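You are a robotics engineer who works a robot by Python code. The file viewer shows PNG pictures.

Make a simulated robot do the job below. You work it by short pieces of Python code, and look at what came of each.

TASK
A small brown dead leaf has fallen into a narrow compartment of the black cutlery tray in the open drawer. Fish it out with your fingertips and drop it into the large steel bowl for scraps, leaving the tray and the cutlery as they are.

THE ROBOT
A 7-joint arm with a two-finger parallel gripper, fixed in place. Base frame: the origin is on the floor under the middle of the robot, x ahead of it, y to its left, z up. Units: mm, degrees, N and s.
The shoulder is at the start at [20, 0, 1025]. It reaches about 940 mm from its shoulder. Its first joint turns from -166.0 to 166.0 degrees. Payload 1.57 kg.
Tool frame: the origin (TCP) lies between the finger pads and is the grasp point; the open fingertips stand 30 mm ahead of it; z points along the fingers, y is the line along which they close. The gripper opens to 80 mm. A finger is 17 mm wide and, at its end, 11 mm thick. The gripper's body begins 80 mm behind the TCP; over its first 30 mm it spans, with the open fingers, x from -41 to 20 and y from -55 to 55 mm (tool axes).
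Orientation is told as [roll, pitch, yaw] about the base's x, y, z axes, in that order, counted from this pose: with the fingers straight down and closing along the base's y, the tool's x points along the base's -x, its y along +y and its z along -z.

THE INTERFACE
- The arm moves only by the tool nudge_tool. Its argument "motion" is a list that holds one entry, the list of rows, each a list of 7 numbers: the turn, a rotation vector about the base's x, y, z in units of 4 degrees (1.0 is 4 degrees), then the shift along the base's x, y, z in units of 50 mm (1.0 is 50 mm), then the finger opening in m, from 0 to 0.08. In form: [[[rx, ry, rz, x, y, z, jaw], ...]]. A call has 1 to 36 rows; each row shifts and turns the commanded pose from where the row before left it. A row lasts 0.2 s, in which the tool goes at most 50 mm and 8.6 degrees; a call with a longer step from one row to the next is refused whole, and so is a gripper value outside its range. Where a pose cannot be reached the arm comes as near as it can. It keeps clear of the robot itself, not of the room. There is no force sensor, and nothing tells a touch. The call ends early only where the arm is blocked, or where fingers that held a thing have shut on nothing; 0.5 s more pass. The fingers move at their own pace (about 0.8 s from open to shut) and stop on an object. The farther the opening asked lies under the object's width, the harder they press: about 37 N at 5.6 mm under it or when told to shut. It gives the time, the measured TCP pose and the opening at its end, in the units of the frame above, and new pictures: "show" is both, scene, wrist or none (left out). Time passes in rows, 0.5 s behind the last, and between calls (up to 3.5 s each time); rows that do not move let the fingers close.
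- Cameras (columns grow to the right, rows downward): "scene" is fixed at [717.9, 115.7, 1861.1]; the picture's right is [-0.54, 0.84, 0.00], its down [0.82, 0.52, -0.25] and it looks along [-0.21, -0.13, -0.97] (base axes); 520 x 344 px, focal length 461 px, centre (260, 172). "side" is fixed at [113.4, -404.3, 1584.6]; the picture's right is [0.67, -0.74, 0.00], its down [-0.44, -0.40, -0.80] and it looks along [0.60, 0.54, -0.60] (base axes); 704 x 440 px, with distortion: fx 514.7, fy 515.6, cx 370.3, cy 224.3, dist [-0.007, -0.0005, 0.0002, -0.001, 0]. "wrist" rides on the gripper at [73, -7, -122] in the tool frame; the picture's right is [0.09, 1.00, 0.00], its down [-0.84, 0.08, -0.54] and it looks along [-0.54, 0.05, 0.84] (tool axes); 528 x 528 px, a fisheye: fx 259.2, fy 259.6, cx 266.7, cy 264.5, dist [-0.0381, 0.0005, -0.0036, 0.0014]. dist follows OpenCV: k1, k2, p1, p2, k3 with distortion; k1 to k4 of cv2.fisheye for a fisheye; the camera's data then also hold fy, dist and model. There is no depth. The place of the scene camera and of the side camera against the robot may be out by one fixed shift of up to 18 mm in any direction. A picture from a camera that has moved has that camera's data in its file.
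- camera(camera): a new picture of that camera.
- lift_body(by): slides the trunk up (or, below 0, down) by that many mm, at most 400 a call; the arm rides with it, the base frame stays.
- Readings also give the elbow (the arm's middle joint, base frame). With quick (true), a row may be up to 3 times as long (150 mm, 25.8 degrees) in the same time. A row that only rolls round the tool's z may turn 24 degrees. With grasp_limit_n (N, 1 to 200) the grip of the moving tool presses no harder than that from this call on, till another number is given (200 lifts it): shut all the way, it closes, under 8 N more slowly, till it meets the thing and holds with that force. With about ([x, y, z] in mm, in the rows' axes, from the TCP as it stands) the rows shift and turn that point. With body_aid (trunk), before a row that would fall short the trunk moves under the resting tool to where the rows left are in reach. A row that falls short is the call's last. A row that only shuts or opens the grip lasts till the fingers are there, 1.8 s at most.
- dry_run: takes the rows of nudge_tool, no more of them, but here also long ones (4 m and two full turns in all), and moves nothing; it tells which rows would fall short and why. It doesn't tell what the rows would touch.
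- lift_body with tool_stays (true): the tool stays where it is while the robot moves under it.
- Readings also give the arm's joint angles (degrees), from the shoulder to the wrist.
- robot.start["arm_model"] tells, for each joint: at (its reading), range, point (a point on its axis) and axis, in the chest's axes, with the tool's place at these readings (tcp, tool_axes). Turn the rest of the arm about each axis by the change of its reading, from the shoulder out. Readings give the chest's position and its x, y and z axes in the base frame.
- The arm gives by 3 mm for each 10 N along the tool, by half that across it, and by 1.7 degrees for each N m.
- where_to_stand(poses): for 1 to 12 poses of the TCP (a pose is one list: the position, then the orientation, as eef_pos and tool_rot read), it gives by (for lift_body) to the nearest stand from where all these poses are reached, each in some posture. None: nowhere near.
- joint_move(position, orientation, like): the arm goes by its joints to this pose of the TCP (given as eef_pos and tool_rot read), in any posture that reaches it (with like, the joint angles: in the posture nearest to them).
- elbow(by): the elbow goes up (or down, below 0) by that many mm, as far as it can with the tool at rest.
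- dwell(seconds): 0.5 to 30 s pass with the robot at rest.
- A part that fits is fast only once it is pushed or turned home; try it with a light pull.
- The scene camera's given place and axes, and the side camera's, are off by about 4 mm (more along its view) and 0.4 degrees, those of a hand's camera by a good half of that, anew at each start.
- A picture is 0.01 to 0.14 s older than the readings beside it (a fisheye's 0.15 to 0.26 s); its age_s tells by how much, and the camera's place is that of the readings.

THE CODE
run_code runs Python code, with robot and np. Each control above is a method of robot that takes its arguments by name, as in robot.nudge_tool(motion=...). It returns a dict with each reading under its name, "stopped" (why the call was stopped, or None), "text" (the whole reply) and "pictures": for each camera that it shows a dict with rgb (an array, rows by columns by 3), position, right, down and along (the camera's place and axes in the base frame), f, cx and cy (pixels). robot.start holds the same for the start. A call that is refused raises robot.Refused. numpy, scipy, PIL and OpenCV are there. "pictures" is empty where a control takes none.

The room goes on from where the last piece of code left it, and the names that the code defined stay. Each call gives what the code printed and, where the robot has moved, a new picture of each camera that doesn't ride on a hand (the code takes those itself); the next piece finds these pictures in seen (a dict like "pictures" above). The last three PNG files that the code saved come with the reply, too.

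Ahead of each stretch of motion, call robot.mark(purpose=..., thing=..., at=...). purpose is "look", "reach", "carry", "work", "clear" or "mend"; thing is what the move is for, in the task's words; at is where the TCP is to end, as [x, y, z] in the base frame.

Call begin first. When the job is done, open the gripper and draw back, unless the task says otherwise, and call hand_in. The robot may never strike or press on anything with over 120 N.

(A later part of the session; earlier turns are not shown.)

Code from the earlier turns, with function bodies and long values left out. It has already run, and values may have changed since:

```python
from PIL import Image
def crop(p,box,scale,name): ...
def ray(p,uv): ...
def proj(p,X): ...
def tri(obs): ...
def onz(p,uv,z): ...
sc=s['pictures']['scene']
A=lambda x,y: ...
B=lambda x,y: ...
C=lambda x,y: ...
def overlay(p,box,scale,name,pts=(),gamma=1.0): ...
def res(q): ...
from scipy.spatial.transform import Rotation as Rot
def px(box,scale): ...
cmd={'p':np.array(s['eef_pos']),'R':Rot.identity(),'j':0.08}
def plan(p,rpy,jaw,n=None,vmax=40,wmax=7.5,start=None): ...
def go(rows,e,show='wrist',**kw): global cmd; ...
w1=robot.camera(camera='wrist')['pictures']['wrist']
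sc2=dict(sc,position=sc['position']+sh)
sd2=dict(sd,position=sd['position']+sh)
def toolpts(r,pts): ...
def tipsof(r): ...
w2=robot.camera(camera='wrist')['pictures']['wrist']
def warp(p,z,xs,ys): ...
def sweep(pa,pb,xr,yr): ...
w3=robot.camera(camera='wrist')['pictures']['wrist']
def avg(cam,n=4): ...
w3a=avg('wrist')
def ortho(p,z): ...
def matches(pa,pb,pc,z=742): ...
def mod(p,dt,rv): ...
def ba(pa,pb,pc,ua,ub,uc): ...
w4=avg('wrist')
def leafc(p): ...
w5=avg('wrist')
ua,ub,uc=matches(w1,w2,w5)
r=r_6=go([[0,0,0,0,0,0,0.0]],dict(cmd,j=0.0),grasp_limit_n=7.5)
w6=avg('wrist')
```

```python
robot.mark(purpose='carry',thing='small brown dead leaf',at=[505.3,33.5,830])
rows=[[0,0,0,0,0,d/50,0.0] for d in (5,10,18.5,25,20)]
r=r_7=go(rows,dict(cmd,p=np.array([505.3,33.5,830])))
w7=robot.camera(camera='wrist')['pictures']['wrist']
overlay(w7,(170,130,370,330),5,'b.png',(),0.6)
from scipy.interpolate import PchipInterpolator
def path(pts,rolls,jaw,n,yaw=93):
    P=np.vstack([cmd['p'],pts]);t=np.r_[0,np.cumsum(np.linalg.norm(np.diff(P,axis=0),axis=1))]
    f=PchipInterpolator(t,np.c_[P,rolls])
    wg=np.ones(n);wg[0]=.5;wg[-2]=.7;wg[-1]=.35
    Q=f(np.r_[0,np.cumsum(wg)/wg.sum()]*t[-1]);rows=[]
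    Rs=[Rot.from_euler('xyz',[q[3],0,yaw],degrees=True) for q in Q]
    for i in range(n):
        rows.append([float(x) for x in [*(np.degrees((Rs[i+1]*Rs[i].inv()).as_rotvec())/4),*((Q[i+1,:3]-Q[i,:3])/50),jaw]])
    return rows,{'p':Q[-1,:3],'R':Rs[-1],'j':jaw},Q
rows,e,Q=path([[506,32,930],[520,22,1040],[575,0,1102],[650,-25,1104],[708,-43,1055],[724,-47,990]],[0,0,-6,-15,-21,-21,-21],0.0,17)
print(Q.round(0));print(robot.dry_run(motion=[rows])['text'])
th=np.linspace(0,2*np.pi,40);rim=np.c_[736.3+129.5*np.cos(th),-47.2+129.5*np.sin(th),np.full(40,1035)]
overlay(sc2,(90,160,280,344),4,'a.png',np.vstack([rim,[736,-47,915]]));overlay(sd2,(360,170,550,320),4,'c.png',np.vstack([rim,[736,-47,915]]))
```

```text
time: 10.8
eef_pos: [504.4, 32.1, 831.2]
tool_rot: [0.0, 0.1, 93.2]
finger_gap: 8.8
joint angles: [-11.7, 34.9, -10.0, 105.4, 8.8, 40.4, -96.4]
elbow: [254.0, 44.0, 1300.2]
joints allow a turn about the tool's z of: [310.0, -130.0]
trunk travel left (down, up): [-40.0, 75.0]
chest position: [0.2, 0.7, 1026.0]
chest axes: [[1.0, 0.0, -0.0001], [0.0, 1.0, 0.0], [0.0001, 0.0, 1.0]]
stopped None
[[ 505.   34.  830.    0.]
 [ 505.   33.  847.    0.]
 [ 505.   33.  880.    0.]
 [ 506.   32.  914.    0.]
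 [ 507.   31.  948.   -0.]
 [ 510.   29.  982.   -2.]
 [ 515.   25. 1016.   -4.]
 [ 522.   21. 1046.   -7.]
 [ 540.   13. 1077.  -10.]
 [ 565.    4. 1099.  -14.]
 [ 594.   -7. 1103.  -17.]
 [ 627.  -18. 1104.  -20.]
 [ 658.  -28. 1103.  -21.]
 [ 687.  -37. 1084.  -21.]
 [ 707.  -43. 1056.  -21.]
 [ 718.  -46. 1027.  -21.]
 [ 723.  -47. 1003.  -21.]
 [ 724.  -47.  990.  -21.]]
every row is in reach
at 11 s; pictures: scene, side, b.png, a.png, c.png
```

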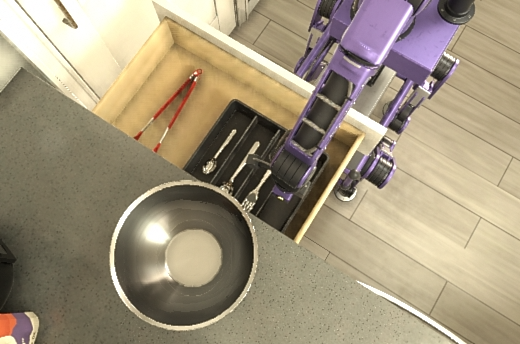

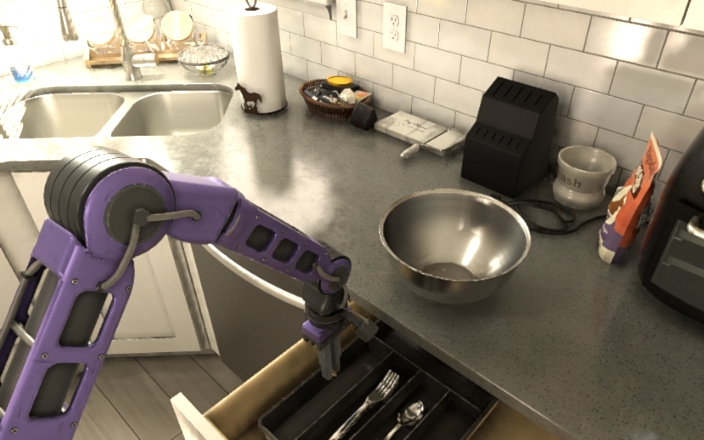

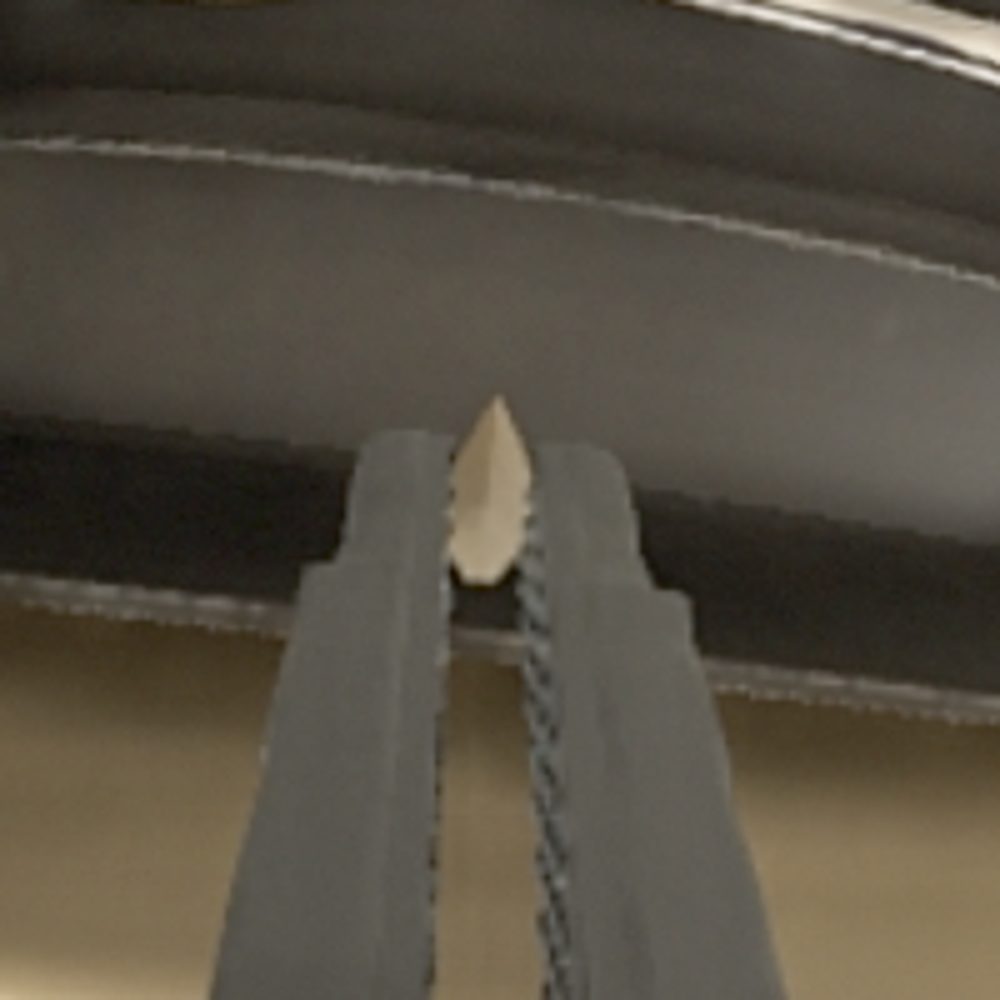

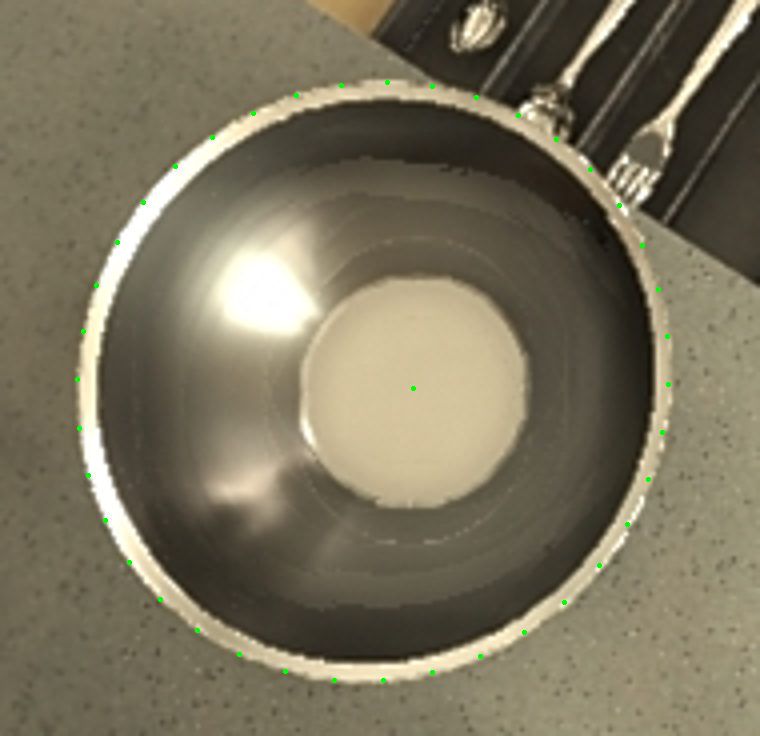

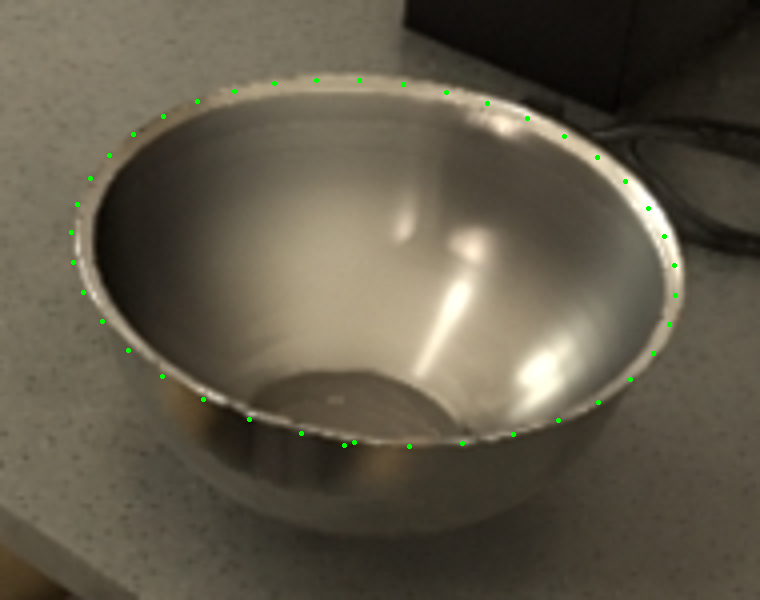

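```python
robot.mark(purpose='carry',thing='small brown dead leaf',at=[724,-47,990])
r=r_8=go(rows,e)
w8=robot.camera(camera='wrist')['pictures']['wrist']
overlay(w8,(0,0,528,528),2,'b.png')
```

```text
time: 14.6
eef_pos: [723.0, -46.2, 989.2]
tool_rot: [-20.9, 0.0, 93.1]
finger_gap: 8.8
joint angles: [-1.6, 45.0, -12.2, 60.6, 14.4, 54.9, -104.9]
elbow: [300.7, 1.2, 1254.5]
joints allow a turn about the tool's z of: [300.0, -90.0]
trunk travel left (down, up): [-40.0, 75.0]
chest position: [0.2, 0.7, 1026.3]
chest axes: [[1.0, 0.0, 0.0001], [0.0, 1.0, 0.0], [-0.0001, 0.0, 1.0]]
stopped None
at 15 s; pictures: scene, side, b.png
```

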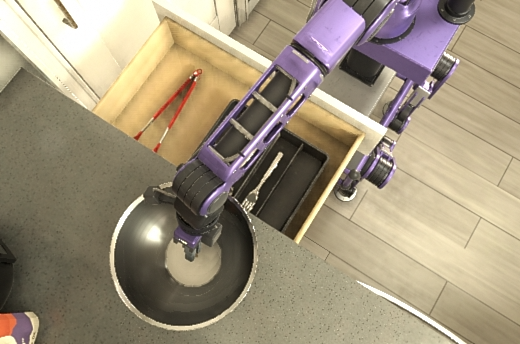

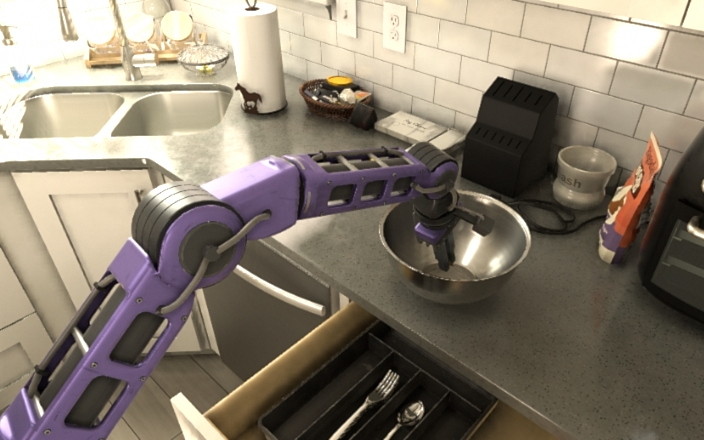

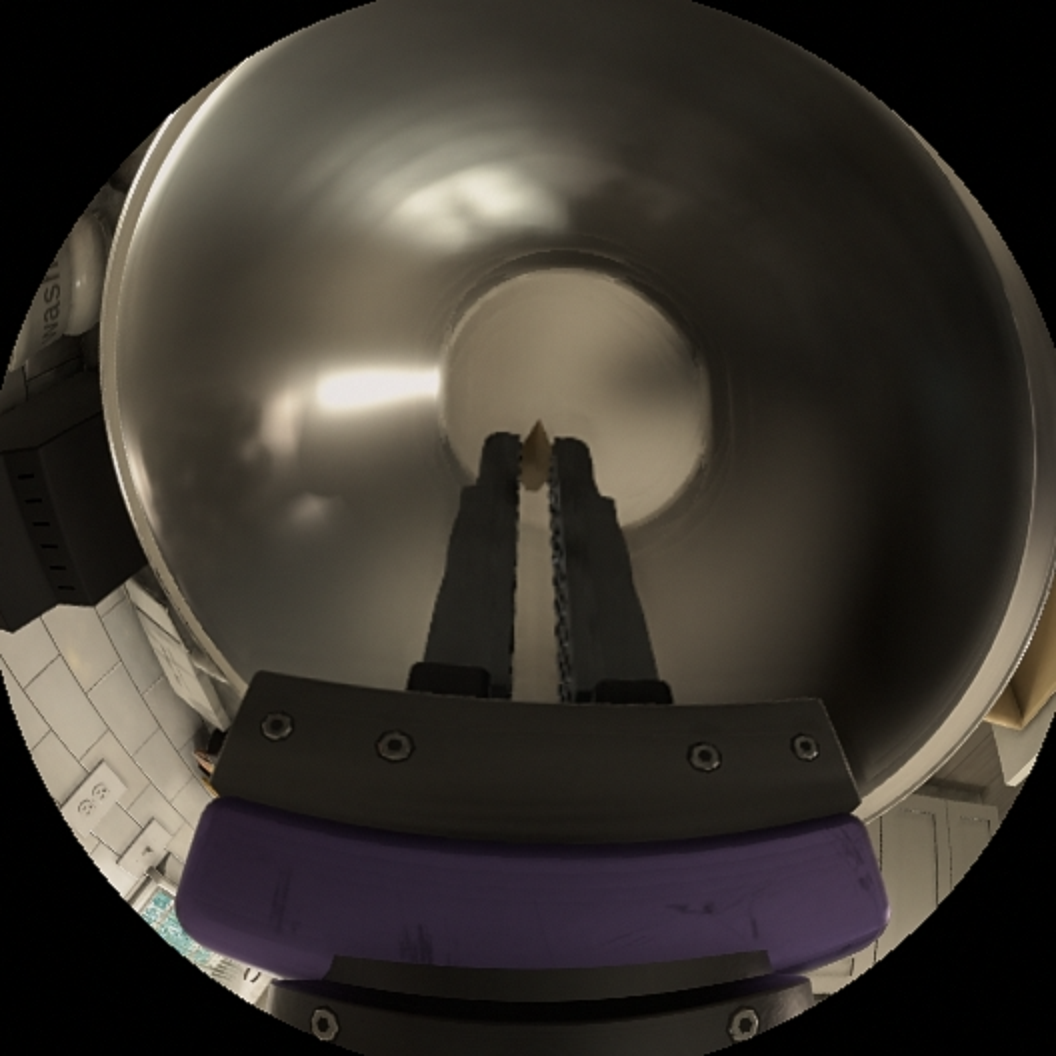

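```python
robot.mark(purpose='clear',thing='small brown dead leaf',at=[724,-47,990])
r=go([[0,0,0,0,0,0,0.05]],dict(cmd,j=0.05))
w9=robot.camera(camera='wrist')['pictures']['wrist']
overlay(w9,(170,110,390,330),4,'b.png')
rows,e,Q=path([[695,-45,1070],[655,-35,1135],[570,0,1180]],[-21,-21,-21,-21],0.05,8)
for i,rw in enumerate(rows): rw[6]=min(0.08,0.05+0.006*(i+1))
print(Q.round(0));print(robot.dry_run(motion=[rows])['text'])
```

```text
time: 15.3
eef_pos: [723.0, -46.0, 989.7]
tool_rot: [-20.9, 0.0, 93.1]
finger_gap: 49.8
joint angles: [-1.7, 45.0, -12.2, 60.6, 14.4, 54.9, -104.9]
elbow: [299.9, -1.7, 1252.8]
joints allow a turn about the tool's z of: [300.0, -90.0]
trunk travel left (down, up): [-40.0, 75.0]
chest position: [0.2, 0.7, 1026.3]
chest axes: [[1.0, 0.0, 0.0], [0.0, 1.0, 0.0], [0.0, 0.0, 1.0]]
stopped None
[[ 724.  -47.  990.  -21.]
 [ 718.  -47. 1010.  -21.]
 [ 705.  -46. 1048.  -21.]
 [ 688.  -44. 1084.  -21.]
 [ 667.  -39. 1120.  -21.]
 [ 642.  -31. 1146.  -21.]
 [ 610.  -18. 1166.  -21.]
 [ 584.   -6. 1176.  -21.]
 [ 570.   -0. 1180.  -21.]]
every row is in reach
at 15 s; pictures: scene, side, b.png
```

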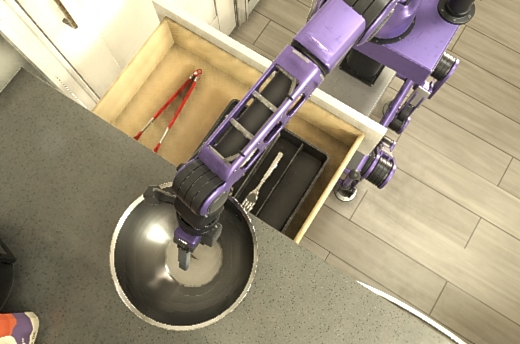

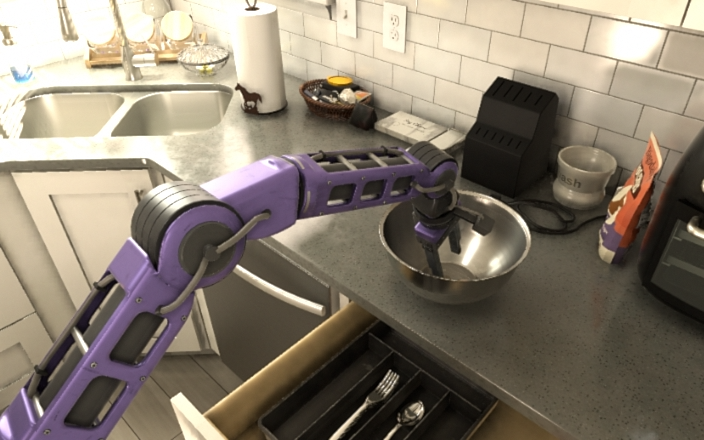

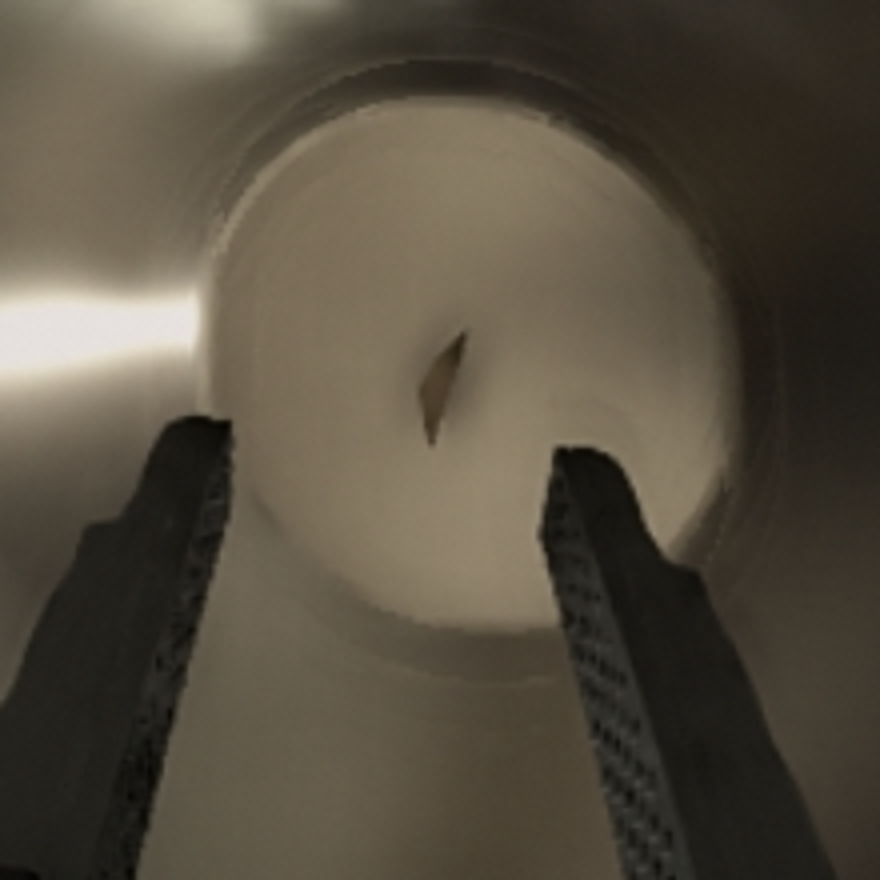

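```python
robot.mark(purpose='clear',thing='large steel bowl',at=[570,0,1180])
r=go(rows,e)
f=robot.camera(camera='scene')['pictures']['scene']
overlay(f,(90,60,390,344),3,'a.png')
Image.fromarray(np.clip(abs(f['rgb'].astype(int)-sc['rgb'].astype(int))*3,0,255).astype(np.uint8)).resize((1040,688)).save('b.png')
overlay(robot.camera(camera='wrist')['pictures']['wrist'],(0,0,528,528),2,'c.png')
```

```text
time: 17.4
eef_pos: [569.6, 0.3, 1180.6]
tool_rot: [-21.3, 0.0, 93.2]
finger_gap: 79.6
joint angles: [-9.3, 13.3, -12.3, 79.1, 5.2, 66.6, -96.5]
elbow: [136.0, 12.1, 1367.3]
joints allow a turn about the tool's z of: [280.0, -80.0]
trunk travel left (down, up): [-40.0, 75.0]
chest position: [0.3, 0.7, 1026.2]
chest axes: [[1.0, 0.0, -0.0001], [0.0, 1.0, 0.0], [0.0001, 0.0, 1.0]]
stopped None
at 17 s; pictures: scene, side, a.png, b.png, c.png
```

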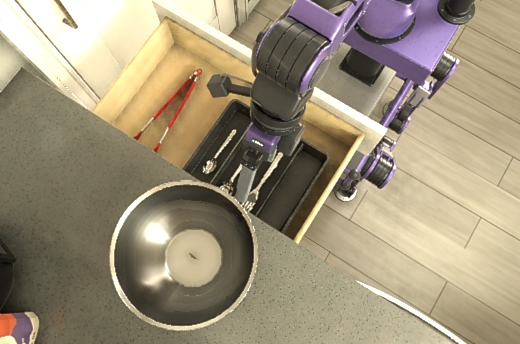

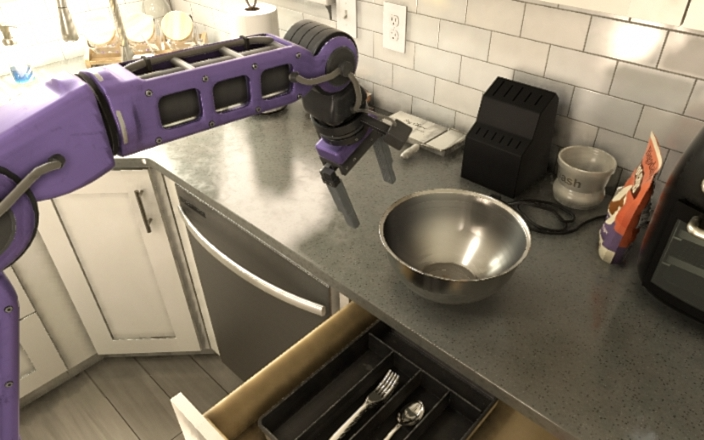

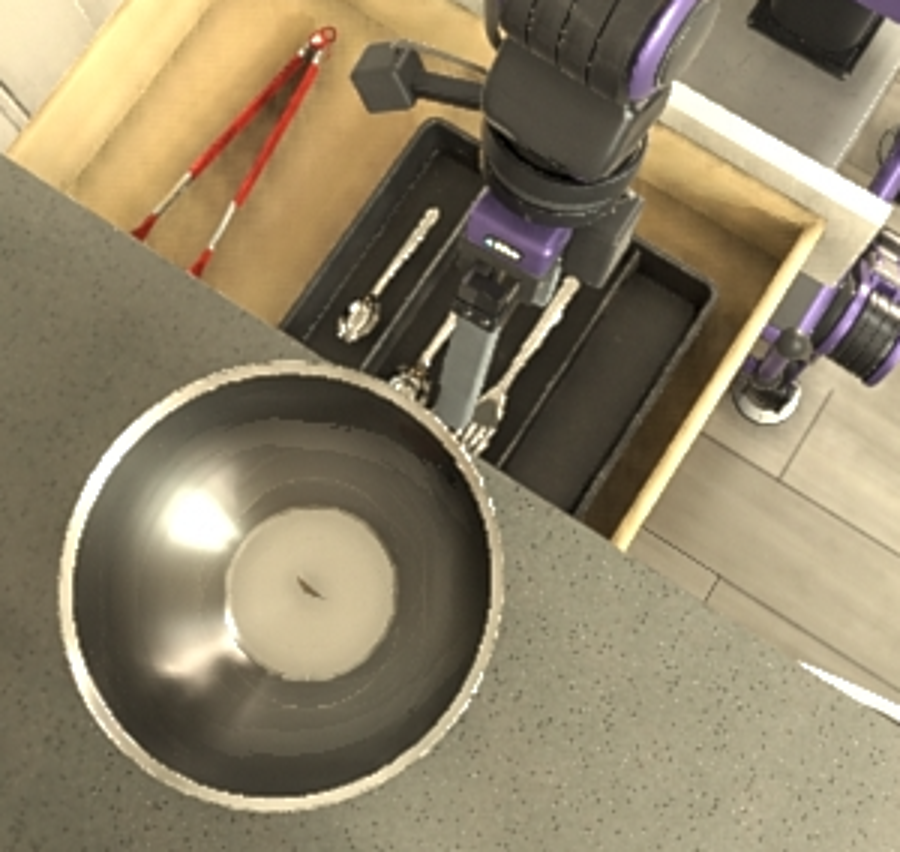

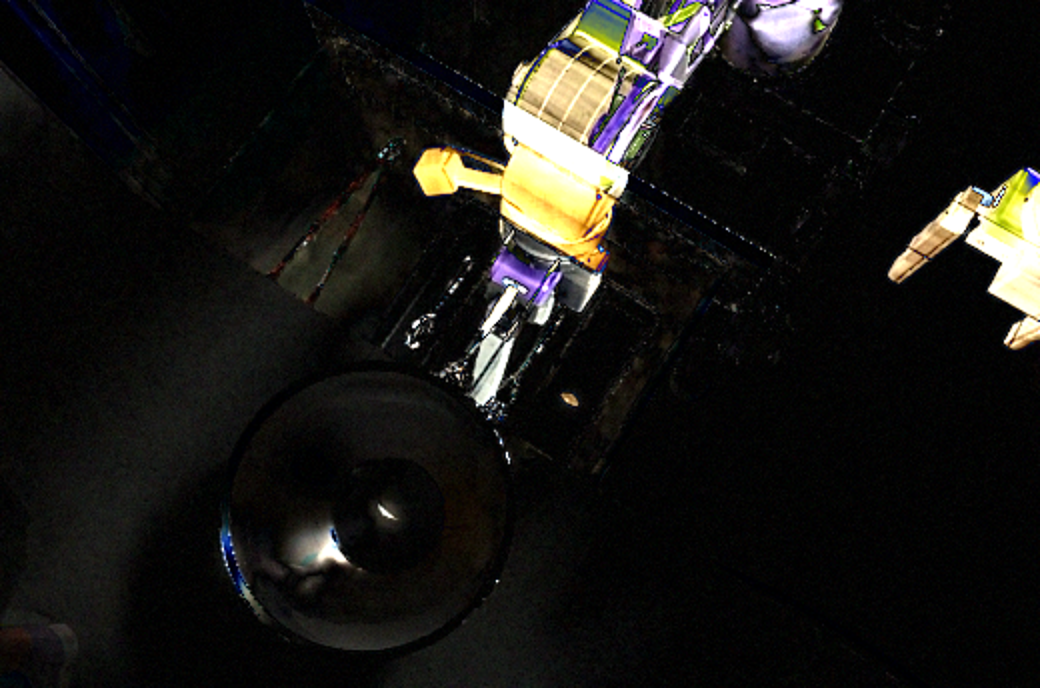

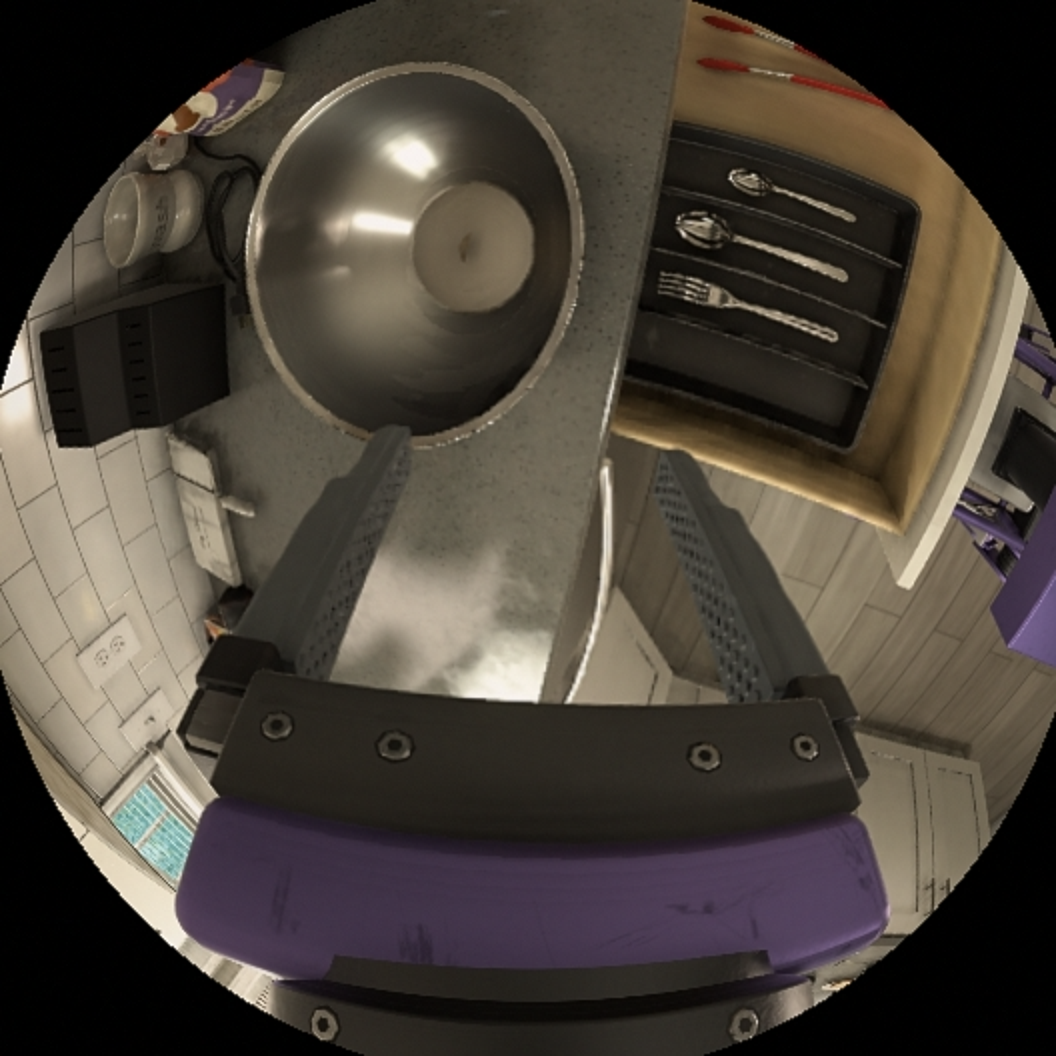

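Request:
hand_in()

```text
Handed in.
```

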